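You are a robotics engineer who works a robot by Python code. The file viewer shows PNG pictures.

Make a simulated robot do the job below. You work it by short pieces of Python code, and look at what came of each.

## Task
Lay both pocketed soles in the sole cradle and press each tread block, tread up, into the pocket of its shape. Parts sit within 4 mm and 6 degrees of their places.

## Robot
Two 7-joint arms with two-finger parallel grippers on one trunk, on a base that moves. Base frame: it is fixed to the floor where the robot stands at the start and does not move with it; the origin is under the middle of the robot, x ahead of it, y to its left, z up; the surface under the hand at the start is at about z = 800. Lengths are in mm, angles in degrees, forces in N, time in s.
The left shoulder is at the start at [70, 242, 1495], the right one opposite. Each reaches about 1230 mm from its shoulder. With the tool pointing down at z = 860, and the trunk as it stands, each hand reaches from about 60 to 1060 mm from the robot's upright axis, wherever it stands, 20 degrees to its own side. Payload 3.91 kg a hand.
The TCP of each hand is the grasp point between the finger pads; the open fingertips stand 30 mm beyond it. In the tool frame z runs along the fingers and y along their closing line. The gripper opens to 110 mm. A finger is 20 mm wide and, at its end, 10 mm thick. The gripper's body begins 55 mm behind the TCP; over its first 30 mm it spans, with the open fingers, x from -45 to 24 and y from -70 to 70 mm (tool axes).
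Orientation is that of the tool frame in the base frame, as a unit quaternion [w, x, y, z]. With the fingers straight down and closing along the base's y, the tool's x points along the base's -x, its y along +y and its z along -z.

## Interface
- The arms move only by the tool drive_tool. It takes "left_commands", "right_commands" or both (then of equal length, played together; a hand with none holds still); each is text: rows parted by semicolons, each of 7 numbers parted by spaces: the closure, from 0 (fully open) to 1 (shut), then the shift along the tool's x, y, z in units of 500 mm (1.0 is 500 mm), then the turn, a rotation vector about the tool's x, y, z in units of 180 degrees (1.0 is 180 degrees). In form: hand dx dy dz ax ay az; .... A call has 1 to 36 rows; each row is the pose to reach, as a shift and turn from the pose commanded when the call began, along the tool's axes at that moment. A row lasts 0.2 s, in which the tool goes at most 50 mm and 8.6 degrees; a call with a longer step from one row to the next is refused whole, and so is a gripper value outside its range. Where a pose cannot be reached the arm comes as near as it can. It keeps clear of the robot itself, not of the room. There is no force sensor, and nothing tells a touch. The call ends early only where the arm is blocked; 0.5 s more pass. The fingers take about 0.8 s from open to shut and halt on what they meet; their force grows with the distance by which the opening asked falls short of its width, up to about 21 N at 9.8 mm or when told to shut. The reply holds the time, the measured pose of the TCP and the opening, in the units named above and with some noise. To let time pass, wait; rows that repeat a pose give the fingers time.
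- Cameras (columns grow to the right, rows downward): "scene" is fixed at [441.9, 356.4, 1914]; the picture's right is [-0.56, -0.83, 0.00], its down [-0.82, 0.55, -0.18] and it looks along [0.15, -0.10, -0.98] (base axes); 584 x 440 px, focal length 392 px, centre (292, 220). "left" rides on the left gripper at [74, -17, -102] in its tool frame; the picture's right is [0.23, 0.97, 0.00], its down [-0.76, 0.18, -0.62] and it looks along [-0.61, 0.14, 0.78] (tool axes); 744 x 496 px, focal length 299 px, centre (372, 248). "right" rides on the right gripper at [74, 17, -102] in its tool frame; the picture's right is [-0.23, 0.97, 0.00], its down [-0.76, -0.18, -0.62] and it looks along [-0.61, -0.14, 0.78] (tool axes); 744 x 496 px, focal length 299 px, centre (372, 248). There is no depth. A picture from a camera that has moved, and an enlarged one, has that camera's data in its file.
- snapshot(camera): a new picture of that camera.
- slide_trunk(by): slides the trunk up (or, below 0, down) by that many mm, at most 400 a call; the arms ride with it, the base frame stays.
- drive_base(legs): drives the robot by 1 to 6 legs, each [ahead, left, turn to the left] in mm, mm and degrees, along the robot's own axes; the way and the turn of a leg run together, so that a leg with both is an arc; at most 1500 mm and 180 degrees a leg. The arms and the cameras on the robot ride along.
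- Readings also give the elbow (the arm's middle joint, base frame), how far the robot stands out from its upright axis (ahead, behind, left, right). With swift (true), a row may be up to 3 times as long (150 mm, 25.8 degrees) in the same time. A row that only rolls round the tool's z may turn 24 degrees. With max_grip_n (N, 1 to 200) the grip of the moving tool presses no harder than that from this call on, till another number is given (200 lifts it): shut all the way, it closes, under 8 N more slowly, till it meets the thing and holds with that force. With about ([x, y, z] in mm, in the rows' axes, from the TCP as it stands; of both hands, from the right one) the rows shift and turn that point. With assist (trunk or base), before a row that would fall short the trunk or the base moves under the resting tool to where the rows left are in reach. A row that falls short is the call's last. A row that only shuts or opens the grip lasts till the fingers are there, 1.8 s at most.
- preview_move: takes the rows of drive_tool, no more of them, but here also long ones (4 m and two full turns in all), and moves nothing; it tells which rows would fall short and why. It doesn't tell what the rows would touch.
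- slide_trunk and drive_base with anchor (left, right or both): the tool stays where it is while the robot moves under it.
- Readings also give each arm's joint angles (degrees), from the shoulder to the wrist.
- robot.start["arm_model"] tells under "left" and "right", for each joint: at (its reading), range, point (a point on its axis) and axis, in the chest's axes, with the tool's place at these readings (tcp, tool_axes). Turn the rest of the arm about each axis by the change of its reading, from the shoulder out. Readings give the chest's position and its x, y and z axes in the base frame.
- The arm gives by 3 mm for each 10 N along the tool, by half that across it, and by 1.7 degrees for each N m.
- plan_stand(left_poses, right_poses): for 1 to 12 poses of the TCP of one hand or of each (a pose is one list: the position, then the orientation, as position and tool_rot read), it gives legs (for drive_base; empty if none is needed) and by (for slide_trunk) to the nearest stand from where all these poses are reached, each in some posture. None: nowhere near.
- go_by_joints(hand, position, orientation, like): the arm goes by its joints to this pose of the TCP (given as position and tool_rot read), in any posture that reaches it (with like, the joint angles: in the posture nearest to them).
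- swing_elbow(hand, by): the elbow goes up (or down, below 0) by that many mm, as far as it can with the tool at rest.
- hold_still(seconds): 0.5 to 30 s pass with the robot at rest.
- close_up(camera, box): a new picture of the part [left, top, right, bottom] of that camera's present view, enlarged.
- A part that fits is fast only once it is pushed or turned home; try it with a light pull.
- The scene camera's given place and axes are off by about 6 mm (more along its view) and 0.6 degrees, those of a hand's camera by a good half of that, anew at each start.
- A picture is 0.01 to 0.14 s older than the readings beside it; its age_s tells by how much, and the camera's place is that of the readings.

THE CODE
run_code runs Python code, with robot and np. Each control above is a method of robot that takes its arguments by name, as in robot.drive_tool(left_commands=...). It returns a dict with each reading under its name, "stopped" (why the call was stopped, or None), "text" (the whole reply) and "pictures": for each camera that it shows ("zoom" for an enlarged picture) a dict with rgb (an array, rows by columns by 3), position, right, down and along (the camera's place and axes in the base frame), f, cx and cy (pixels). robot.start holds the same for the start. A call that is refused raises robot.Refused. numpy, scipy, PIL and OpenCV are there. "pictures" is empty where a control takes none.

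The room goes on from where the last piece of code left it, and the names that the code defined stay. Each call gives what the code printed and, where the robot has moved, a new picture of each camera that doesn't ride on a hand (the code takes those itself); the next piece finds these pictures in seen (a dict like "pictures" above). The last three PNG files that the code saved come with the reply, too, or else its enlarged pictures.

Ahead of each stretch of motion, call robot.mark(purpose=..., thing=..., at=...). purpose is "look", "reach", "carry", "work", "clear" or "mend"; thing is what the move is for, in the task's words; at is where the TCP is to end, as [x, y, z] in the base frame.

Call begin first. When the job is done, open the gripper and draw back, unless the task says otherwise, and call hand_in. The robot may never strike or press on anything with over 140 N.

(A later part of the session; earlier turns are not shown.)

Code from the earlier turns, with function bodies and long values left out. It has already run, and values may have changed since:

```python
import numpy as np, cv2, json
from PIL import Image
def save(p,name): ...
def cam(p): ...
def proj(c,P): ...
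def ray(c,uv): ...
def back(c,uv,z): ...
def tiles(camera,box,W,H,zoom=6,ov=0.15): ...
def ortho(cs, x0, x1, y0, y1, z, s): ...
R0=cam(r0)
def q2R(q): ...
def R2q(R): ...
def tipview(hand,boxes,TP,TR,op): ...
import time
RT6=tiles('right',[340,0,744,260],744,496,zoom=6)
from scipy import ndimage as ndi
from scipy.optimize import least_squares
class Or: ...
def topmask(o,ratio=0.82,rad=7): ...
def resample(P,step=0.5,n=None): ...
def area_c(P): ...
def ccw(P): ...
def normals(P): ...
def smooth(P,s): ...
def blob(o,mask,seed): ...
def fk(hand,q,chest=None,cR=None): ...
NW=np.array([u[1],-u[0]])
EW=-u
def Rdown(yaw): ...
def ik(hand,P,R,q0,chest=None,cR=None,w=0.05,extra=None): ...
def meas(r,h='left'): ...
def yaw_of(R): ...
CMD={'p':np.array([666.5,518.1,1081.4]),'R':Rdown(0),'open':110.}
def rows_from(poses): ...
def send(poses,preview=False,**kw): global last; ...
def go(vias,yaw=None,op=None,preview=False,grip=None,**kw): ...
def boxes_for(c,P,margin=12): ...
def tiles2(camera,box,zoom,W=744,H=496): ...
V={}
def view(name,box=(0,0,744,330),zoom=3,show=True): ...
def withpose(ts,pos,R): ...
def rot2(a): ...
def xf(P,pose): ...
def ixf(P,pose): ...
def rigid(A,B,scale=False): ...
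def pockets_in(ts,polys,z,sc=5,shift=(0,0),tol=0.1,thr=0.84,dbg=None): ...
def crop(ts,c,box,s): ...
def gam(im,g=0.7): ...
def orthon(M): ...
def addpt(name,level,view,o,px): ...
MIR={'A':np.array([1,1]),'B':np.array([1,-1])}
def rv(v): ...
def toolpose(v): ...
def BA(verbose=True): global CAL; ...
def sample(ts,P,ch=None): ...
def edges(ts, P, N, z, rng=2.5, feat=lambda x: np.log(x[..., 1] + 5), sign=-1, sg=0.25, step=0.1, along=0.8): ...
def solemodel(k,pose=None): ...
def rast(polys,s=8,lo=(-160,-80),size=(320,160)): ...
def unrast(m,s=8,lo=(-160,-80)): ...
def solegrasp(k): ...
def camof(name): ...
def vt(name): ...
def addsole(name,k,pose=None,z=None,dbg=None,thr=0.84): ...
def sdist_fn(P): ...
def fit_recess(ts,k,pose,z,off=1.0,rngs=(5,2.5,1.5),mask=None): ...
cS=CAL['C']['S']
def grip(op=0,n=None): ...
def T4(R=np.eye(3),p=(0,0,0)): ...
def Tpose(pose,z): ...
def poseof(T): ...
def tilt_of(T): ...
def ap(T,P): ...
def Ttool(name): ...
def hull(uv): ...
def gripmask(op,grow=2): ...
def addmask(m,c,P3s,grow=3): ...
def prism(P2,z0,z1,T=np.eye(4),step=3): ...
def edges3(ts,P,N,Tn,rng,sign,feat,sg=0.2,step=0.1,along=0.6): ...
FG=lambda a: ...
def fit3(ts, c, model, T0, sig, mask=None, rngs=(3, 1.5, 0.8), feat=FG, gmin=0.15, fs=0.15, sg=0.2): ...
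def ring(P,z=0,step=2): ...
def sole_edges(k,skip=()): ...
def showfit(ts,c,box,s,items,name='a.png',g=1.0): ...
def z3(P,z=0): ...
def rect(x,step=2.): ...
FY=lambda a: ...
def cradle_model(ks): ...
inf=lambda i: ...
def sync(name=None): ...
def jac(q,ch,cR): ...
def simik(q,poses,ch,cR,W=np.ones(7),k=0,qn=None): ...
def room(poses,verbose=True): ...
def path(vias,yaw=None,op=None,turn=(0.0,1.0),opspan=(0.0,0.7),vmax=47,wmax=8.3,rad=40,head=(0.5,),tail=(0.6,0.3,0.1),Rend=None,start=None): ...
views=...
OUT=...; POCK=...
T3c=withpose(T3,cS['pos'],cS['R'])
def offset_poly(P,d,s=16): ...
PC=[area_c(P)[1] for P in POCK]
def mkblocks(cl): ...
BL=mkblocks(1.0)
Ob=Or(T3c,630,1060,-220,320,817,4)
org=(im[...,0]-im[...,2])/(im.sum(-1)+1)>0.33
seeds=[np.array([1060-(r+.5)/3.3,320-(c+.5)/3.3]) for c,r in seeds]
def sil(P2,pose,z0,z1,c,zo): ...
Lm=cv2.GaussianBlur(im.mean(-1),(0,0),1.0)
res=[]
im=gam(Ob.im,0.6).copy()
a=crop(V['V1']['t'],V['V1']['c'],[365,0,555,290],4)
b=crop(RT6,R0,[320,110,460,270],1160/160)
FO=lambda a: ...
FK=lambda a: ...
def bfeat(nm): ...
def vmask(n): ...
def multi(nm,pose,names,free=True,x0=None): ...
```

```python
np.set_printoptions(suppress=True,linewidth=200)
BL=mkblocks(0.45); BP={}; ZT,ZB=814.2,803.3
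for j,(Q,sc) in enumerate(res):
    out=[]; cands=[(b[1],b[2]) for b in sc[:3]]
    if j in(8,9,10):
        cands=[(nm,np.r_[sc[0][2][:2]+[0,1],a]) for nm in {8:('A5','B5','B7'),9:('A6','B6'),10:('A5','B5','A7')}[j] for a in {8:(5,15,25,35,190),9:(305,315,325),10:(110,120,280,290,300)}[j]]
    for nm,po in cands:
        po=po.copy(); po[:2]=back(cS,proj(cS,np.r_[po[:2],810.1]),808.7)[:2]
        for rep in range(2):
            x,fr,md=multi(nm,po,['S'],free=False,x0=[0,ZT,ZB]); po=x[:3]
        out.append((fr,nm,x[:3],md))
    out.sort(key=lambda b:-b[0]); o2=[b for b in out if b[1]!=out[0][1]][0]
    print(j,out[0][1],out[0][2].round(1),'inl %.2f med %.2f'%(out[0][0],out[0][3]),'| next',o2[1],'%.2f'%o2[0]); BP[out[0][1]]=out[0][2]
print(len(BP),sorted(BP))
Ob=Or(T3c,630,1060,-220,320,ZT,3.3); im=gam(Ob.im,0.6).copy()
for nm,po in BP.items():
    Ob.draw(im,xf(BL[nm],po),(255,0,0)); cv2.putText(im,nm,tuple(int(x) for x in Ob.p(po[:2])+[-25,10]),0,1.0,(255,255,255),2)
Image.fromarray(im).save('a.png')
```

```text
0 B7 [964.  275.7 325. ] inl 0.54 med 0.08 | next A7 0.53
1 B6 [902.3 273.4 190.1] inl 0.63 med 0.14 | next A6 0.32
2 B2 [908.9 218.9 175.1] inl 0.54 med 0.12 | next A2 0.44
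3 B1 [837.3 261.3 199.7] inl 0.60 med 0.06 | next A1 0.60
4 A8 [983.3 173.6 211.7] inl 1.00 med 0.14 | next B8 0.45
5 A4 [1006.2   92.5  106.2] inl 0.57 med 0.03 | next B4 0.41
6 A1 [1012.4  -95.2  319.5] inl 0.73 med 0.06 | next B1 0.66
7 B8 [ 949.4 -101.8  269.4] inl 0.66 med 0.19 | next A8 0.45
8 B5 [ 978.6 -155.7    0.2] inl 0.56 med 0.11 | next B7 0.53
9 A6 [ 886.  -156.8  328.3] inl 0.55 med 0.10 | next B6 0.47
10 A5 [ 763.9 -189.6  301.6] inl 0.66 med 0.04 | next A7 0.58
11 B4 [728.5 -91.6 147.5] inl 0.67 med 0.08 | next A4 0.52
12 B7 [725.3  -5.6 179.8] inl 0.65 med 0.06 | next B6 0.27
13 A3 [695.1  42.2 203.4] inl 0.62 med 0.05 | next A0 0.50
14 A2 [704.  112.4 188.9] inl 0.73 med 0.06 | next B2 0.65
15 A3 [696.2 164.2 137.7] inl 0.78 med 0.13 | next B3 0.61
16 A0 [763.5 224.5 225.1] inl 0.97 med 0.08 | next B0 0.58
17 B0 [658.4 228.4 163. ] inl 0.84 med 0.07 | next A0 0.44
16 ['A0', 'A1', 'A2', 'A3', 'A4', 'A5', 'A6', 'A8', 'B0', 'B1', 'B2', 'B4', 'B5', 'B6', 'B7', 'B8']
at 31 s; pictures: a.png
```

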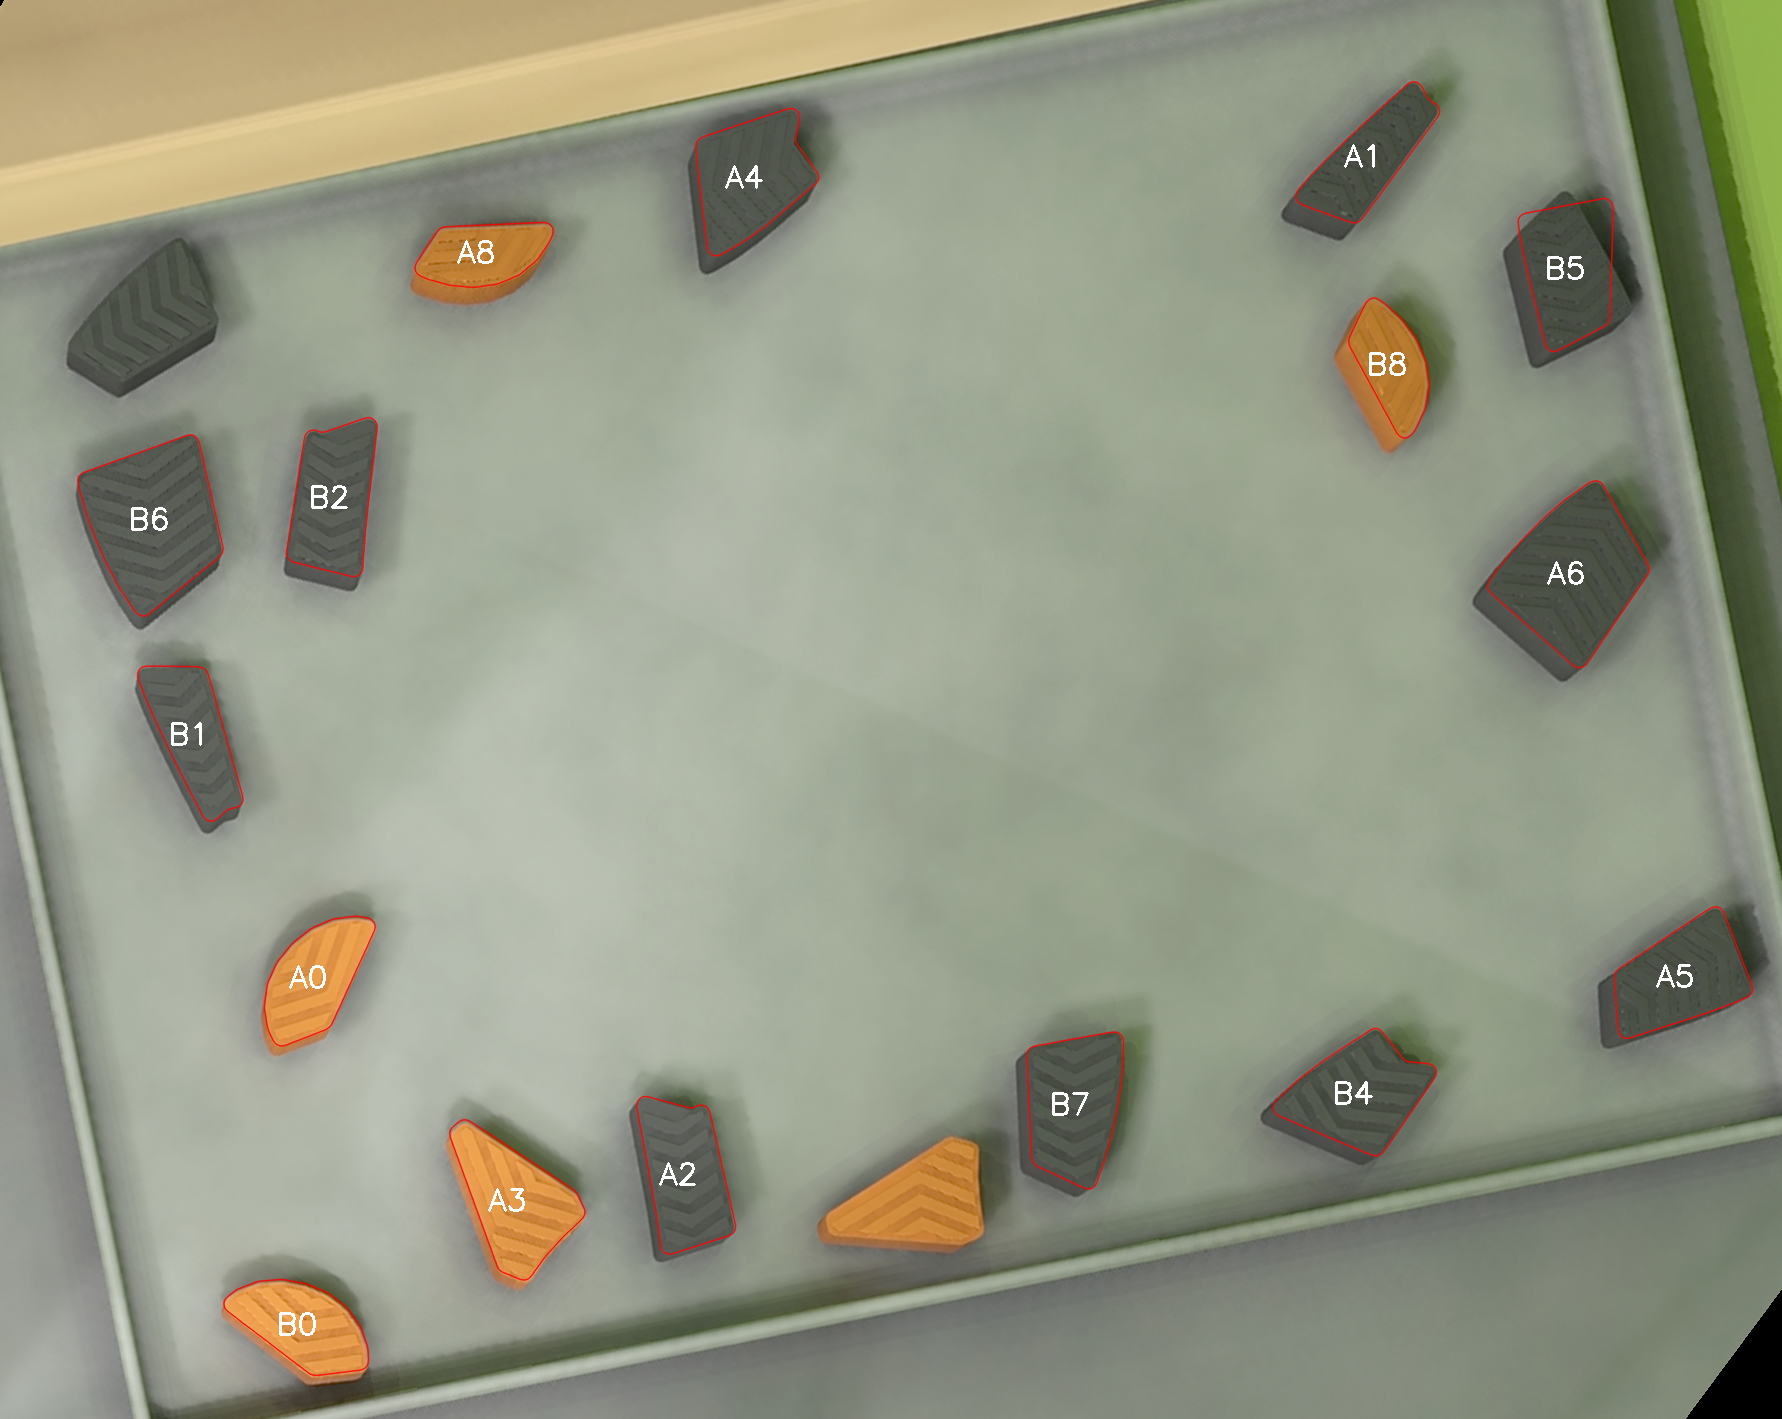

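```python
FK=lambda a:np.sqrt(a.mean(-1)+4)*0.35
BP['B3']=np.array([696.2,41.3,4.6]); BP['A7']=np.array([964.5,274.5,123.]); best=[]
for a in(185,195,205,215):
    for dx in(-2,0,2):
        x,fr,md=multi('B5',np.array([977.+dx,-157,a]),['S','R0'],free=False,x0=[-0.2,ZT,ZB]); best.append((fr,x[:3]))
best.sort(key=lambda b:-b[0]); BP['B5']=best[0][1]; print(best[:2])
for nm in sorted(BP):
    x,fr,md=multi(nm,BP[nm],['S'],free=False,x0=[-0.25,ZT,ZB]); x,fr,md=multi(nm,x[:3],['S'],free=False,x0=[-0.25,ZT,ZB]); BP[nm]=x[:3]; print(nm,x[:3].round(1),'%.2f %.2f'%(fr,md),end=' | ')
print()
for nm,names in[('B3',['V1','V2','V3']),('A8',['V2','V7']),('B7',['V1','V2','V3']),('A4',['V1','V2','V3','V7']),('B8',['V2','R0']),('A2',['V1','S']),('A6',['R0','S']),('A5',['R0','S']),('B5',['R0','S'])]:
    x,fr,md=multi(nm,BP[nm],names,x0=[-0.1,ZT,ZB]); print(nm,(x[:3]-BP[nm]).round(2),x[3:].round(2),round(fr,2),round(md,3))
im=gam(Ob.im,0.6).copy()
for nm,po in BP.items():
    Ob.draw(im,xf(BL[nm],po),(255,0,0)); cv2.putText(im,nm,tuple(int(x) for x in Ob.p(po[:2])+[-25,10]),0,1.0,(255,255,255),2)
    cv2.arrowedLine(im,tuple(int(x) for x in Ob.p(po[:2])),tuple(int(x) for x in Ob.p(xf([14,0],po))),(0,255,255),1)
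Image.fromarray(im).save('a.png')
```

```text
[(np.float64(0.7154150197628458), array([ 976.7182229 , -155.8900204 ,  195.76520402])), (np.float64(0.7154150197628458), array([ 976.71811468, -155.88985726,  195.76519666]))]
A0 [763.4 224.9 226.6] 0.95 0.12 | A1 [1012.3  -94.8  319.6] 0.97 0.04 | A2 [703.7 112.6 188.9] 0.81 0.07 | A3 [696.9 164.8 137.7] 0.70 0.09 | A4 [1005.7   92.7  106.1] 0.70 0.03 | A5 [ 763.5 -189.4  301.5] 0.76 0.03 | A6 [ 885.7 -156.7  328.5] 0.83 0.06 | A7 [964.6 275.4 123.8] 0.87 0.04 | A8 [983.6 173.7 211.6] 0.52 0.15 | B0 [658.6 228.2 162.6] 0.69 0.13 | B1 [837.  261.4 199.8] 0.77 0.06 | B2 [908.7 218.7 175. ] 1.00 0.04 | B3 [696.2  40.8   5.3] 0.70 0.16 | B4 [728.2 -91.7 147.3] 0.88 0.04 | B5 [ 976.7 -155.8  195.9] 0.70 0.03 | B6 [902.4 273.6 190. ] 0.99 0.07 | B7 [725.4  -5.3 179.9] 0.75 0.07 | B8 [ 949.  -101.5  270.1] 0.67 0.20 | 
B3 [ 0.03  0.51 -0.72] [  0.05 813.97 803.28] 0.97 0.09
A8 [ 0.83  0.42 -0.01] [ -0.04 812.61 801.43] 0.94 0.069
B7 [-0.13 -0.15  0.03] [  0.01 813.51 803.23] 0.94 0.056
A4 [ 0.56 -0.09 -0.11] [ -0.07 813.86 803.04] 0.75 0.101
B8 [ 0.38 -0.07 -0.86] [ -0.06 814.63 803.47] 1.0 0.067
A2 [ 0.93 -0.59 -0.01] [  0.52 809.6  803.14] 0.79 0.065
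A6 [-0.   -0.    0.02] [ -0.17 814.41 803.38] 0.81 0.033
A5 [-2.13  3.54  0.03] [ -0.31 821.4  810.68] 0.33 0.026
B5 [ 0.13 -0.14 -0.14] [ -0.17 814.42 803.17] 0.76 0.028
at 31 s; pictures: a.png
```

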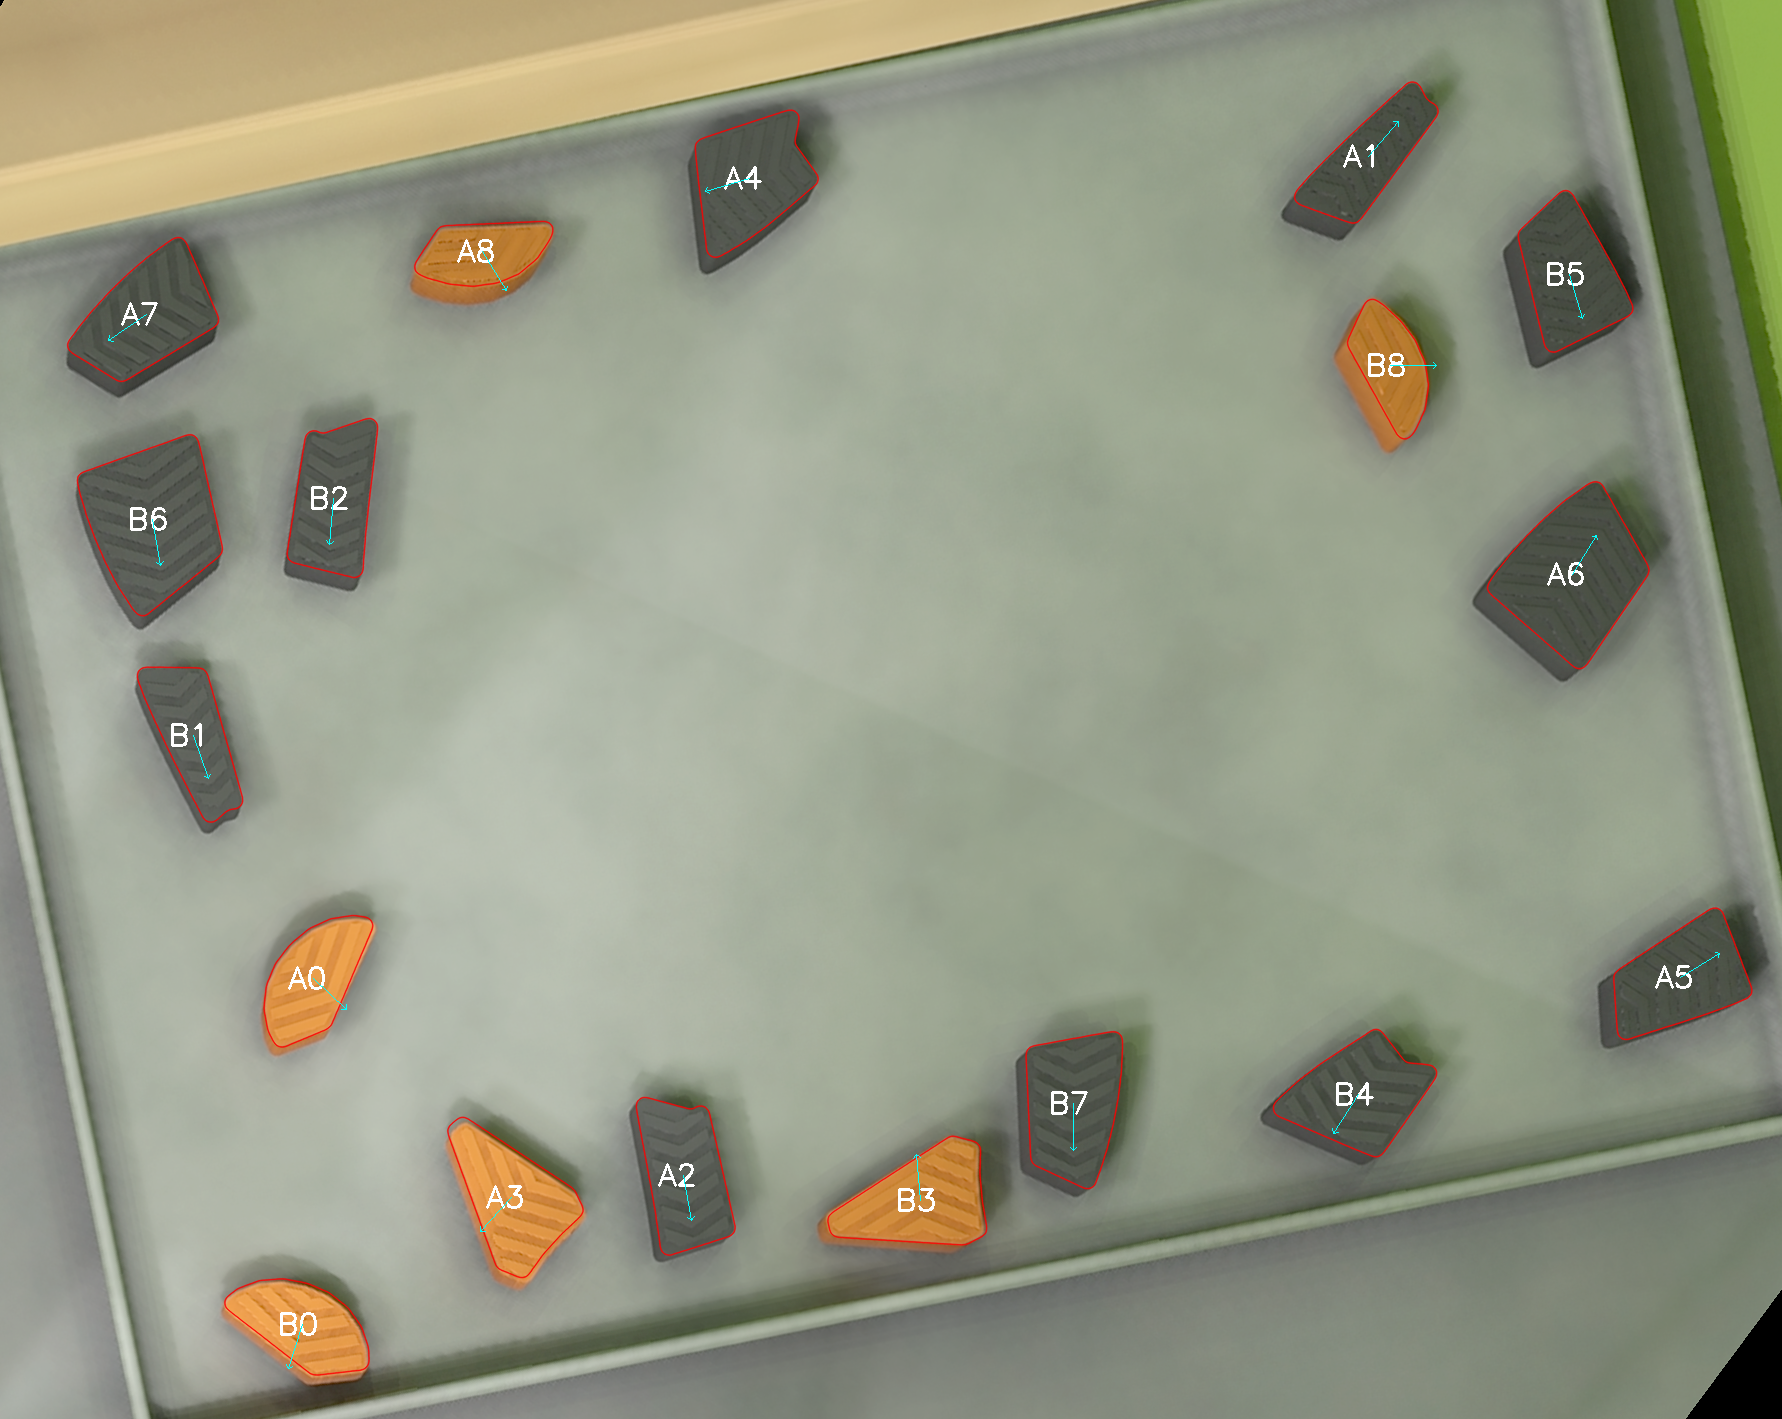

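```python
for n,k,T,op,occ in [views[1],views[8],views[10],views[5]]:
    c=camof(n); ts=vt(n); cc=ap(np.linalg.inv(T),c['pos']); m=gripmask(op)
    for Tq in occ: m=addmask(m,c,prism(OUT*MIR['A'],0,-16,Tq))
    Pm,N,Tn=[np.concatenate(x) for x in zip(*[ring(ccw(P*MIR[k]),step=1) for P in POCK])]; dv=Pm-cc; s=(dv*N).sum(1)/np.abs(dv[:,2]); ok=s>0.5
    W=ap(T,Pm+[0,0,-5]); uv=proj(c,W); ok&=(uv[:,0]>3)&(uv[:,0]<741)&(uv[:,1]>3)&(uv[:,1]<327); ok&=m[np.clip((uv[:,1]*2).astype(int),0,991),np.clip((uv[:,0]*2).astype(int),0,1487)]==0
    o,g=edges3(ts,W[ok],(N@T[:3,:3].T)[ok],(Tn@T[:3,:3].T)[ok],1.2,np.ones(ok.sum()),lambda a:np.log(a+5)); print(n,k,ok.sum(),np.percentile(5-o/s[ok],[25,50,75]).round(2))
ims=[]
for ts in (T3c,vt('V1'),vt('V2')): ims.append(Or(ts,650,720,-30,110,815,5).im)
ims2=[]
for ts in (T3c,vt('R0'),vt('V2')): ims2.append(Or(ts,880,950,-260,-120,815,5).im)
Image.fromarray(gam(np.hstack([np.vstack(ims),np.vstack(ims2)]),0.7)).save('a.png')
```

```text
V3 A 372 [4.02 4.06 4.18]
V8 B 595 [3.96 4.05 4.55]
V10 B 508 [4.02 4.16 4.54]
V1 A 716 [4.06 4.16 4.28]
at 31 s; pictures: a.png
```

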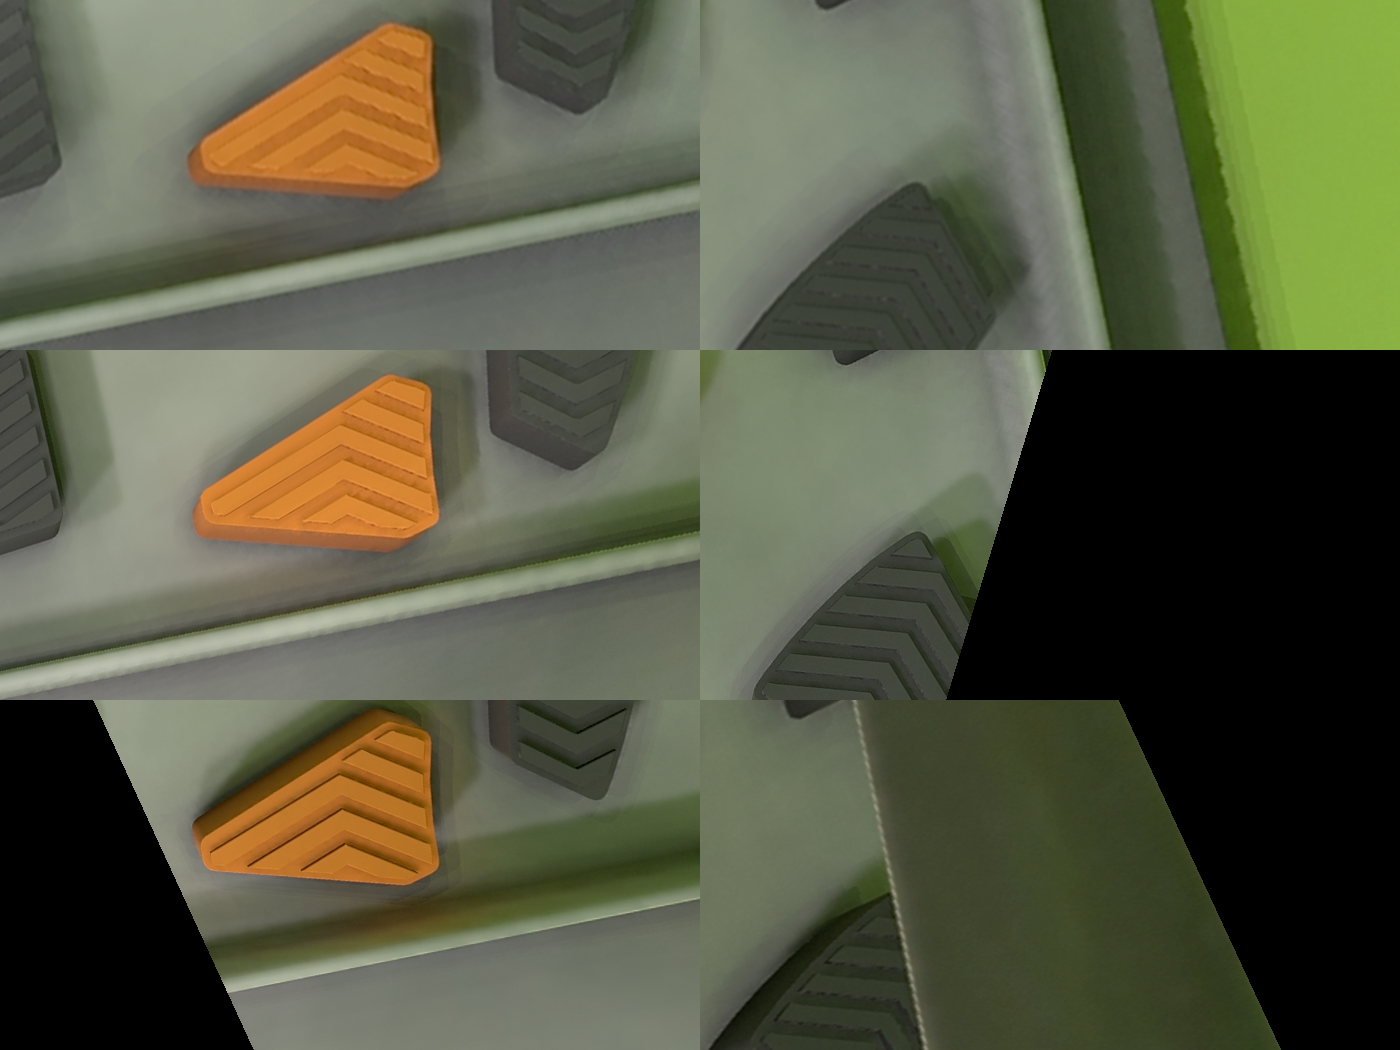

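```python
SOLE={'A':np.array([548.0,465.3,12.46]),'B':np.array([522.3,583.9,11.8])}; ZS=834.8
def slot(nm,sp=None): 
    sp=SOLE[nm[0]] if sp is None else sp; return np.r_[xf(PC[int(nm[1])]*MIR[nm[0]],sp),sp[2]]
def contacts(P,th,u):
    # tool axes in the block frame: a = tool -x (ahead), b = tool +y (left of it), tool yaw th
    Q=P@rot2(th); N=normals(P)@rot2(th); w=np.abs(Q[:,0]-u)<=10
    if w.sum()<10: return None
    out=[]
    for s in(1,-1):
        y=np.where(w,s*Q[:,1],-1e9); ym=y.max(); ii=np.where(y>ym-0.25)[0]; xs=Q[ii,0]; j=y.argmax()
        edge=abs(abs(Q[j,0]-u)-10)<0.6 and abs(N[j,0])>0.03
        out.append((s*ym,xs.min(),xs.max(),Q[j,0],np.degrees(np.arctan2(N[j,0],s*N[j,1])) if edge else 0.))
    return out
def grasp_q(P,th,u):
    o=contacts(P,th,u)
    if o is None: return None
    (y1,a1,b1,x1,n1),(y2,a2,b2,x2,n2)=o; W=y1-y2
    if W<12: return None
    lo,hi=max(a1,a2),min(b1,b2); gap=max(0,lo-hi); ang=np.degrees(np.arctan2(gap,W))*np.sign((a1+b1)-(a2+b2))
    need=max(abs(n1-ang),abs(n2+ang))
    # resistance to a turn: how far one pad's contact span reaches beyond the other's on both sides
    stab=min(b1-a2,b2-a1); xc=(lo+hi)/2
    return dict(th=th,u=u,W=W,yc=(y1+y2)/2,need=need,stab=stab,xc=xc,y1=y1,y2=y2,span=(b1-a1,b2-a2))
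def fdist(g,pts,extra):
    # distance from the fingers (opened by extra each side) to points given in the block frame
    Q=pts@rot2(g['th']); dx=np.maximum(np.abs(Q[:,0]-g['u'])-10,0); d=1e9
    for lo,hi in((g['y1'],g['y1']+extra+10.8),(g['y2']-extra-10.8,g['y2'])):
        dy=np.maximum(np.maximum(lo-Q[:,1],Q[:,1]-hi),0); d=min(d,np.hypot(dx,dy).min())
    return d
def fcorners(g,extra): return np.array([[g['u']+sx*10,y] for sx in(-1,1) for y in(g['y1']+extra+10.8,g['y2']-extra-10.8)])@rot2(g['th']).T
rim=[]
for a,b in[((150,1410),(1782,1116)),((1772,830),(1588,0)),((1190,10),(0,264)),((8,735),(150,1405))]:
    a,b=[back(cS,proj(cS,np.r_[Ob.w(q),ZT]),811.5)[:2] for q in(a,b)]; t=(b-a)/np.linalg.norm(b-a); n=np.array([-t[1],t[0]]); n*=np.sign(n@([830,50]-a)); rim.append((a,n)); print(np.degrees(np.arctan2(n[1],n[0])).round(1),end=' ')
print()
GR={}
for nm,P in BL.items():
    Pd=resample(P,0.25); L=[]
    nb={o:ixf(xf(BL[o][::2],slot(o)),slot(nm)) for o in BL if o!=nm and np.linalg.norm(slot(o)[:2]-slot(nm)[:2])<95}
    tb={o:ixf(xf(BL[o][::2],BP[o]),BP[nm]) for o in BL if o!=nm and np.linalg.norm(BP[o][:2]-BP[nm][:2])<100}
    for th in np.arange(0,180,1.):
        for u in np.arange(-16,16.1,1.):
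            g=grasp_q(Pd,th,u)
            if g is None or g['need']>14 or abs(g['xc'])>11: continue
            # tolerate a 1.2 mm shift of the pads
            g2=[grasp_q(Pd,th,u+e) for e in(-1.2,1.2)]
            if None in g2: continue
            g['need']=max(g['need'],*[x['need'] for x in g2]); g['stab']=min(g['stab'],*[x['stab'] for x in g2])
            if g['need']>16: continue
            C=xf(fcorners(g,3.5),BP[nm]); g['rim']=min(((C-a)@n).min() for a,n in rim)
            g['sb']=frozenset(o for o,Q in nb.items() if fdist(g,Q,2.2)<1.2); g['tb']=frozenset(o for o,Q in tb.items() if fdist(g,Q,3.5)<2.0)
            g['cost']=g['need']*0.5+max(0,5-g['stab'])*0.8+max(0,abs(g['xc'])-3)*0.4+0.03*abs(u-g['xc'])+(0 if g['rim']>1.5 else 50)
            L.append(g)
    L.sort(key=lambda g:g['cost']); keep=[]
    for g in L:
        if not any(k['sb']<=g['sb'] and k['tb']<=g['tb'] and abs((k['th']-g['th']+90)%180-90)<25 for k in keep): keep.append(g)
    GR[nm]=[g for g in keep if g['cost']<14]
    print(nm)
    for g in GR[nm][:7]: print('   th %3d u %3d W %.1f need %.1f stab %.1f xc %.1f rim %.0f cost %.1f'%(g['th'],g['u'],g['W'],g['need'],g['stab'],g['xc'],g['rim'],g['cost']),sorted(g['sb']),sorted(g['tb']))
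im=np.full((1100,1300,3),255,np.uint8)
for nm in BL:
    pp=lambda X:np.round(np.stack([(680-X[:,1])*4,(680-X[:,0])*4],-1)).astype(np.int32)
    cv2.polylines(im,[pp(xf(BL[nm],slot(nm)))],True,(0,0,0),1); cv2.putText(im,nm,tuple(int(v) for v in pp(slot(nm)[None,:2])[0]+[-20,8]),0,0.8,(200,0,0),2)
Image.fromarray(im).resize((650,550)).save('a.png')
```

```text
10.2 102.5 -168.0 -78.0 
A0
   th 110 u   4 W 22.9 need 0.0 stab 5.1 xc -2.7 rim 50 cost 0.2 ['A1'] []
   th 109 u -11 W 23.1 need 0.0 stab 5.2 xc -4.3 rim 41 cost 0.7 ['A2'] []
   th   7 u   3 W 47.5 need 0.0 stab 1.8 xc 2.7 rim 42 cost 2.6 [] []
   th  83 u  -2 W 26.9 need 10.5 stab -5.0 xc -2.3 rim 52 cost 13.2 ['A2'] []
B0
   th  73 u -13 W 21.9 need 12.6 stab 0.9 xc -3.6 rim 2 cost 10.1 ['B1'] []
A1
   th  79 u   3 W 51.2 need 0.0 stab 5.7 xc 3.1 rim 27 cost 0.0 ['A0', 'A3'] []
   th  74 u   7 W 51.4 need 0.0 stab 1.5 xc 1.3 rim 26 cost 3.0 ['A3'] []
   th 179 u  -7 W 18.4 need 5.5 stab 2.4 xc 1.5 rim 27 cost 5.1 ['A2'] []
   th 110 u  -7 W 46.8 need 2.6 stab -2.1 xc -3.2 rim 20 cost 7.1 ['A0', 'A3'] []
   th 110 u   1 W 46.9 need 3.2 stab -2.6 xc -2.9 rim 16 cost 7.8 ['A0'] []
B1
   th 101 u  -3 W 51.2 need 0.0 stab 5.7 xc -3.1 rim 29 cost 0.0 ['B0', 'B3'] ['B6']
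   th 101 u  -8 W 51.2 need 3.6 stab 4.8 xc -3.1 rim 25 cost 2.2 ['B0', 'B3'] []
   th 106 u  -7 W 51.4 need 0.0 stab 1.5 xc -1.3 rim 23 cost 3.0 ['B3'] []
   th   1 u   7 W 18.4 need 5.5 stab 2.4 xc -1.5 rim 31 cost 5.1 ['B2'] []
   th  70 u   7 W 46.8 need 2.6 stab -2.1 xc 3.2 rim 43 cost 7.2 ['B0', 'B3'] []
   th  70 u  -1 W 46.9 need 3.2 stab -2.6 xc 2.9 rim 35 cost 7.8 ['B0'] []
A2
   th  72 u  -5 W 46.1 need 0.0 stab 5.2 xc -1.2 rim 3 cost 0.1 ['A0', 'A3'] []
   th   2 u -10 W 22.2 need 0.0 stab 7.6 xc -4.0 rim 41 cost 0.6 ['A1'] []
   th 100 u  -8 W 48.2 need 0.0 stab 5.8 xc -4.5 rim 3 cost 0.7 ['A0', 'A3'] []
   th 115 u  -3 W 49.6 need 0.0 stab 2.0 xc 1.8 rim 2 cost 2.5 ['A3'] []
   th  65 u  -6 W 46.2 need 0.0 stab 0.1 xc 0.5 rim 4 cost 4.1 ['A0'] []
   th  58 u   3 W 45.7 need 6.3 stab -5.0 xc 0.7 rim 2 cost 11.2 ['A1', 'A3'] []
B2
   th 108 u   5 W 46.1 need 0.0 stab 5.2 xc 1.2 rim 56 cost 0.1 ['B0', 'B3'] []
   th 178 u  10 W 22.2 need 0.0 stab 7.6 xc 4.0 rim 65 cost 0.6 ['B1'] []
   th  80 u   8 W 48.2 need 0.0 stab 5.8 xc 4.5 rim 55 cost 0.7 ['B0', 'B3'] []
   th  65 u   3 W 49.6 need 0.0 stab 2.0 xc -1.8 rim 57 cost 2.5 ['B3'] []
   th 112 u  -8 W 46.3 need 0.0 stab 1.9 xc -0.4 rim 56 cost 2.7 ['B1', 'B3'] []
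   th 115 u   6 W 46.2 need 0.0 stab 0.1 xc -0.5 rim 54 cost 4.1 ['B0'] []
A3
   th 178 u   6 W 47.5 need 0.0 stab 8.0 xc 3.5 rim 14 cost 0.3 [] []
   th  99 u   9 W 32.7 need 0.0 stab 6.5 xc 8.7 rim 5 cost 2.3 ['A1', 'A2', 'A4'] []
   th  62 u   9 W 30.8 need 0.0 stab 10.4 xc 8.7 rim 20 cost 2.3 ['A1', 'A4', 'A5'] []
   th  61 u  12 W 30.9 need 0.0 stab 5.1 xc 8.7 rim 18 cost 2.4 ['A1', 'A4'] []
   th  99 u  12 W 32.7 need 0.0 stab 6.5 xc 8.7 rim 3 cost 2.4 ['A1', 'A4'] []
   th  62 u   3 W 30.8 need 0.0 stab 4.8 xc 8.7 rim 26 cost 2.6 ['A1', 'A5'] []
   th 153 u  -6 W 52.1 need 0.0 stab 0.6 xc -5.5 rim 3 cost 4.5 ['A4'] []
B3
   th   2 u  -6 W 47.5 need 0.0 stab 8.0 xc -3.5 rim 3 cost 0.3 [] []
   th  27 u   7 W 52.1 need 0.0 stab 0.6 xc 5.5 rim 2 cost 4.6 ['B4'] ['B7']
   th  27 u  13 W 52.1 need 0.0 stab 0.6 xc 5.5 rim 7 cost 4.7 ['B4'] []
A4
   th  80 u   2 W 36.1 need 0.0 stab 9.7 xc 1.9 rim 12 cost 0.0 ['A3', 'A6'] []
   th  80 u   8 W 36.1 need 0.0 stab 3.7 xc 1.9 rim 18 cost 1.2 ['A6'] []
   th 110 u  12 W 40.8 need 0.0 stab 1.6 xc 10.5 rim 12 cost 5.7 ['A3', 'A6'] []
   th 116 u  16 W 41.3 need 7.0 stab -0.8 xc 8.0 rim 13 cost 10.4 ['A3'] []
B4
   th  99 u  -6 W 36.2 need 0.0 stab 5.8 xc -2.3 rim 2 cost 0.1 ['B3', 'B6'] []
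   th 100 u  -8 W 36.1 need 0.0 stab 3.7 xc -1.9 rim 3 cost 1.2 ['B6'] []
   th  46 u  -1 W 50.7 need 0.0 stab 1.8 xc -1.4 rim 18 cost 2.5 ['B3', 'B5', 'B6'] []
   th  46 u   0 W 50.7 need 0.0 stab 1.8 xc -1.4 rim 17 cost 2.6 ['B5', 'B6'] []
   th  46 u  -4 W 50.7 need 0.0 stab 1.8 xc -1.4 rim 21 cost 2.6 ['B3', 'B5'] []
   th  46 u  -8 W 50.7 need 0.0 stab 1.8 xc -1.4 rim 25 cost 2.7 ['B3'] []
   th  43 u  -2 W 50.6 need 0.6 stab -0.6 xc -1.5 rim 21 cost 4.8 ['B5'] []
A5
   th  61 u  -4 W 41.6 need 0.0 stab 7.5 xc -4.4 rim 2 cost 0.6 ['A3', 'A7'] []
   th  53 u  -7 W 42.0 need 0.0 stab 2.4 xc -1.8 rim 3 cost 2.3 ['A3'] []
   th 111 u   3 W 49.1 need 0.0 stab 1.7 xc 3.4 rim 5 cost 2.8 ['A3', 'A7'] []
   th 111 u  -2 W 49.1 need 0.0 stab 1.7 xc 3.4 rim 2 cost 3.0 ['A7'] []
   th 111 u  10 W 49.1 need 0.0 stab 1.7 xc 3.4 rim 9 cost 3.0 ['A3', 'A4'] []
   th 176 u   6 W 26.6 need 7.8 stab 1.6 xc -3.0 rim 15 cost 6.9 ['A4'] []
   th 121 u   4 W 48.3 need 6.9 stab -5.8 xc 3.5 rim 9 cost 12.3 ['A4'] []
B5
   th  69 u  -3 W 49.1 need 0.0 stab 1.7 xc -3.4 rim 6 cost 2.8 ['B3', 'B7'] []
   th  69 u   2 W 49.1 need 0.0 stab 1.7 xc -3.4 rim 2 cost 3.0 ['B7'] []
   th  69 u -10 W 49.1 need 0.0 stab 1.7 xc -3.4 rim 13 cost 3.0 ['B3', 'B4'] []
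   th 100 u   6 W 42.9 need 0.0 stab 3.3 xc 8.6 rim 2 cost 3.7 ['B3', 'B7'] []
   th  59 u  -4 W 48.3 need 6.9 stab -5.8 xc -3.5 rim 2 cost 12.3 ['B4'] []
A6
   th  60 u  12 W 46.0 need 0.0 stab 5.4 xc 7.7 rim 10 cost 2.0 ['A8'] []
   th 116 u  -4 W 56.8 need 0.0 stab 2.0 xc -4.4 rim 17 cost 2.9 ['A4'] []
   th 116 u -10 W 56.8 need 0.0 stab 2.0 xc -4.4 rim 11 cost 3.1 ['A7', 'A8'] []
   th 175 u   1 W 38.4 need 3.0 stab 5.1 xc 8.0 rim 15 cost 3.7 ['A7'] []
   th  35 u  -1 W 49.1 need 0.8 stab -0.7 xc -1.2 rim 6 cost 5.0 ['A7', 'A8'] []
   th  35 u   1 W 49.1 need 0.8 stab -0.7 xc -1.2 rim 5 cost 5.1 ['A8'] []
   th 119 u  -8 W 56.8 need 0.6 stab -0.6 xc -4.2 rim 15 cost 5.4 ['A7'] []
B6
   th 120 u -12 W 46.0 need 0.0 stab 5.4 xc -7.7 rim 18 cost 2.0 ['B8'] []
   th  64 u   4 W 56.8 need 0.0 stab 2.0 xc 4.4 rim 31 cost 2.9 ['B4'] ['B1']
   th  64 u  10 W 56.8 need 0.0 stab 2.0 xc 4.4 rim 36 cost 3.1 ['B7', 'B8'] ['B1']
   th  64 u  -3 W 56.8 need 0.0 stab 2.0 xc 4.4 rim 24 cost 3.2 ['B4'] []
   th   5 u  -1 W 38.4 need 3.0 stab 5.1 xc -8.0 rim 22 cost 3.7 ['B7'] []
   th 145 u   1 W 49.1 need 0.8 stab -0.7 xc 1.2 rim 18 cost 5.0 ['B7', 'B8'] []
   th 145 u  -1 W 49.1 need 0.8 stab -0.7 xc 1.2 rim 17 cost 5.1 ['B8'] []
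A7
   th  79 u   0 W 45.6 need 0.0 stab 9.4 xc 0.2 rim 9 cost 0.0 ['A5', 'A8'] []
   th  80 u  -4 W 45.6 need 0.0 stab 6.0 xc -0.3 rim 5 cost 0.1 ['A5'] []
   th  67 u  13 W 46.4 need 0.0 stab 1.7 xc 5.0 rim 27 cost 3.7 ['A6', 'A8'] []
   th   4 u  12 W 26.4 need 7.6 stab 1.7 xc 3.0 rim 2 cost 6.7 ['A6'] []
   th  58 u   8 W 45.9 need 5.6 stab -4.5 xc 5.4 rim 17 cost 11.4 ['A6'] []
B7
   th  65 u   3 W 47.0 need 0.0 stab 6.9 xc 2.7 rim 4 cost 0.0 ['B5', 'B8'] []
   th  59 u   5 W 47.3 need 0.0 stab 2.7 xc 0.3 rim 4 cost 2.0 ['B8'] []
   th  57 u  -8 W 47.3 need 0.0 stab 1.1 xc -0.1 rim 14 cost 3.4 ['B5', 'B6'] ['B3']
   th 178 u  -5 W 27.8 need 5.6 stab 2.1 xc 3.6 rim 21 cost 5.6 ['B6'] ['B3']
   th 179 u   2 W 28.9 need 4.1 stab 2.9 xc 10.1 rim 28 cost 6.8 ['B6'] []
   th 120 u   1 W 46.1 need 3.9 stab -3.1 xc -5.2 rim 2 cost 9.5 ['B5'] []
   th  47 u  -2 W 46.5 need 7.5 stab -6.2 xc -0.4 rim 13 cost 12.7 ['B6'] ['B3']
A8
   th  61 u  -3 W 18.7 need 0.0 stab 11.1 xc -3.0 rim 3 cost 0.0 ['A6'] []
   th 165 u   1 W 43.5 need 0.0 stab 1.8 xc 1.0 rim 14 cost 2.6 ['A7'] []
   th 165 u  -1 W 43.5 need 0.0 stab 1.8 xc 1.0 rim 16 cost 2.6 [] []
B8
   th 119 u   3 W 18.7 need 0.0 stab 11.1 xc 3.0 rim 58 cost 0.0 ['B6'] []
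   th  15 u  -1 W 43.5 need 0.0 stab 1.8 xc -1.0 rim 73 cost 2.6 ['B7'] []
   th  15 u   1 W 43.5 need 0.0 stab 1.8 xc -1.0 rim 71 cost 2.6 [] []
at 31 s; pictures: a.png
```

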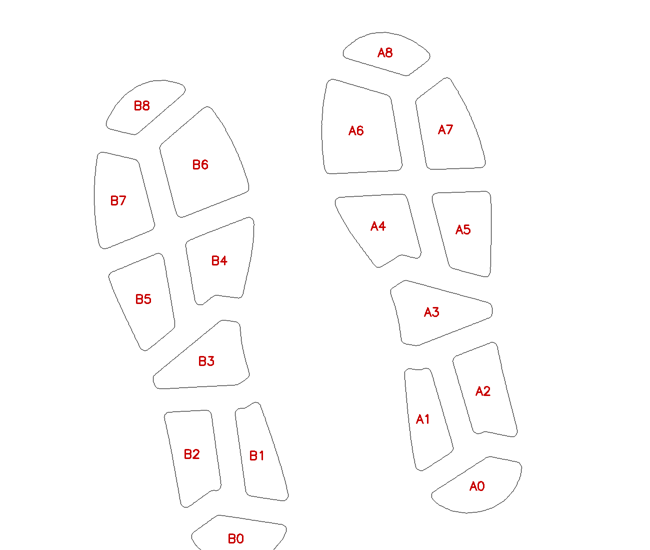

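```python
def tcp_for(pose,g): return xf(np.array([g['u'],g['yc']])@rot2(g['th']).T,pose)
def wallgap(xy,yaw):
    R=Rdown(yaw); G=np.r_[xy,0]+np.array([[x,y,0] for x in(-45,24) for y in(-70,70)]+[[100,-40,0],[100,5,0]])@R.T
    return min(1076-(G[:,:2]@NW).max(),430-(G[:,:2]@EW).max())
wrap=lambda a:(a+180)%360-180
def options(nm):
    O=[]
    for g in GR[nm]:
        pk=tcp_for(BP[nm],g); pl=tcp_for(slot(nm),g); dl=wrap(slot(nm)[2]-BP[nm][2])
        for k in range(-6,4):
            y1=BP[nm][2]+g['th']+180*k
            for d in {dl,dl-360*np.sign(dl) if abs(dl)>160 else dl}:
                y2=y1+d
                if not(-195<y1<95 and -195<y2<105): continue
                wg=wallgap(pk,y1)
                if wg<0: continue
                O.append(dict(nm=nm,g=g,pk=pk,pl=pl,y1=y1,y2=y2,wg=wg,c=g['cost']+max(0,15-wg)*0.3+0.2*max(np.linalg.norm(pk-pl)/47,abs(d)/7)))
    return O
def search(done,xy,yaw,first_firm=False,W=1500):
    OPT={nm:options(nm) for nm in BL if nm not in done}; beam=[(0,frozenset(done),xy,yaw,[])]
    base={nm:min(o['c'] for o in OPT[nm]) for nm in OPT}
    for step in range(len(OPT)):
        nx={}
        for c,dn,p,y,seq in beam:
            for nm in OPT:
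                if nm in dn: continue
                for o in OPT[nm]:
                    g=o['g']
                    if g['sb']&dn or not g['tb']<=dn or(first_firm and step==0 and g['stab']<7): continue
                    cc=c+o['c']+0.2*max(np.linalg.norm(o['pk']-p)/47,abs(o['y1']-y)/7)+(0.4 if seq and seq[-1]['nm'][0]!=nm[0] else 0); key=(dn|{nm},round(o['y2']/30))
                    if key not in nx or nx[key][0]>cc: nx[key]=(cc,dn|{nm},o['pl'],o['y2'],seq+[o])
        hc={}
        def h(dn):
            if dn not in hc: hc[dn]=sum(min([o['c'] for o in OPT[m] if not o['g']['sb']&dn] or [99])+0.2*np.linalg.norm(BP[m][:2]-[540,520])/47 for m in OPT if m not in dn)
            return hc[dn]
        beam=sorted(nx.values(),key=lambda b:b[0]+h(b[1]))[:W]
    return beam[0]
def showplan(seq):
    for o in seq:
        g=o['g']; print(o['nm'],'th %3d u %3d W %.1f need %.1f stab %.1f xc %.1f rim %.0f'%(g['th'],g['u'],g['W'],g['need'],g['stab'],g['xc'],g['rim']),'yaw %.0f -> %.0f wall %.0f'%(o['y1'],o['y2'],o['wg']))
t=time.time(); best=search([],CMD['p'][:2],CMD['yaw'],first_firm=True); PLAN=best[4]; print(best[0],time.time()-t); showplan(PLAN)
def frects(g,extra): return [np.array([[g['u']-10,a],[g['u']+10,a],[g['u']+10,b],[g['u']-10,b]])@rot2(g['th']).T for a,b in((g['y1']+extra,g['y1']+extra+10.5),(g['y2']-extra,g['y2']-extra-10.5))]
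im=gam(Ob.im,0.6).copy()
for i,o in enumerate(PLAN):
    for Q in frects(o['g'],3.5): Ob.draw(im,xf(Q,BP[o['nm']]),(0,0,255),th=2)
    cv2.putText(im,'%d:%s'%(i,o['nm']),tuple(int(x) for x in Ob.p(BP[o['nm']][:2])+[-35,10]),0,0.8,(255,255,255),2)
Image.fromarray(im).save('a.png')
```

```text
154.87675964642543 7.70086407661438
A7 th  79 u   0 W 45.6 need 0.0 stab 9.4 xc 0.2 rim 9 yaw 23 -> -89 wall 18
A5 th  53 u  -7 W 42.0 need 0.0 stab 2.4 xc -1.8 rim 3 yaw -185 -> -115 wall 9
A2 th  72 u  -5 W 46.1 need 0.0 stab 5.2 xc -1.2 rim 3 yaw -99 -> 84 wall 290
A1 th  79 u   3 W 51.2 need 0.0 stab 5.7 xc 3.1 rim 27 yaw 39 -> 91 wall 33
A4 th  80 u   2 W 36.1 need 0.0 stab 9.7 xc 1.9 rim 12 yaw 6 -> -88 wall 24
A3 th 178 u   6 W 47.5 need 0.0 stab 8.0 xc 3.5 rim 14 yaw -44 -> -170 wall 269
A0 th   7 u   3 W 47.5 need 0.0 stab 1.8 xc 2.7 rim 42 yaw -126 -> 19 wall 205
B0 th  73 u -13 W 21.9 need 12.6 stab 0.9 xc -3.6 rim 2 yaw 56 -> -95 wall 293
A6 th  60 u  12 W 46.0 need 0.0 stab 5.4 xc 7.7 rim 10 yaw 28 -> 72 wall 18
A8 th 165 u  -1 W 43.5 need 0.0 stab 1.8 xc 1.0 rim 16 yaw 17 -> -183 wall 29
B1 th   1 u   7 W 18.4 need 5.5 stab 2.4 xc -1.5 rim 31 yaw -159 -> 13 wall 110
B7 th  65 u   3 W 47.0 need 0.0 stab 6.9 xc 2.7 rim 4 yaw 65 -> -103 wall 162
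B8 th 119 u   3 W 18.7 need 0.0 stab 11.1 xc 3.0 rim 58 yaw -151 -> -49 wall 48
B6 th  64 u   4 W 56.8 need 0.0 stab 2.0 xc 4.4 rim 31 yaw -106 -> 76 wall 65
B2 th  65 u   3 W 49.6 need 0.0 stab 2.0 xc -1.8 rim 57 yaw 60 -> -103 wall 60
B5 th  69 u -10 W 49.1 need 0.0 stab 1.7 xc -3.4 rim 13 yaw -95 -> 81 wall 14
B4 th  46 u  -8 W 50.7 need 0.0 stab 1.8 xc -1.4 rim 25 yaw 13 -> -122 wall 115
B3 th   2 u  -6 W 47.5 need 0.0 stab 8.0 xc -3.5 rim 3 yaw -173 -> -166 wall 255
at 31 s; pictures: a.png
```

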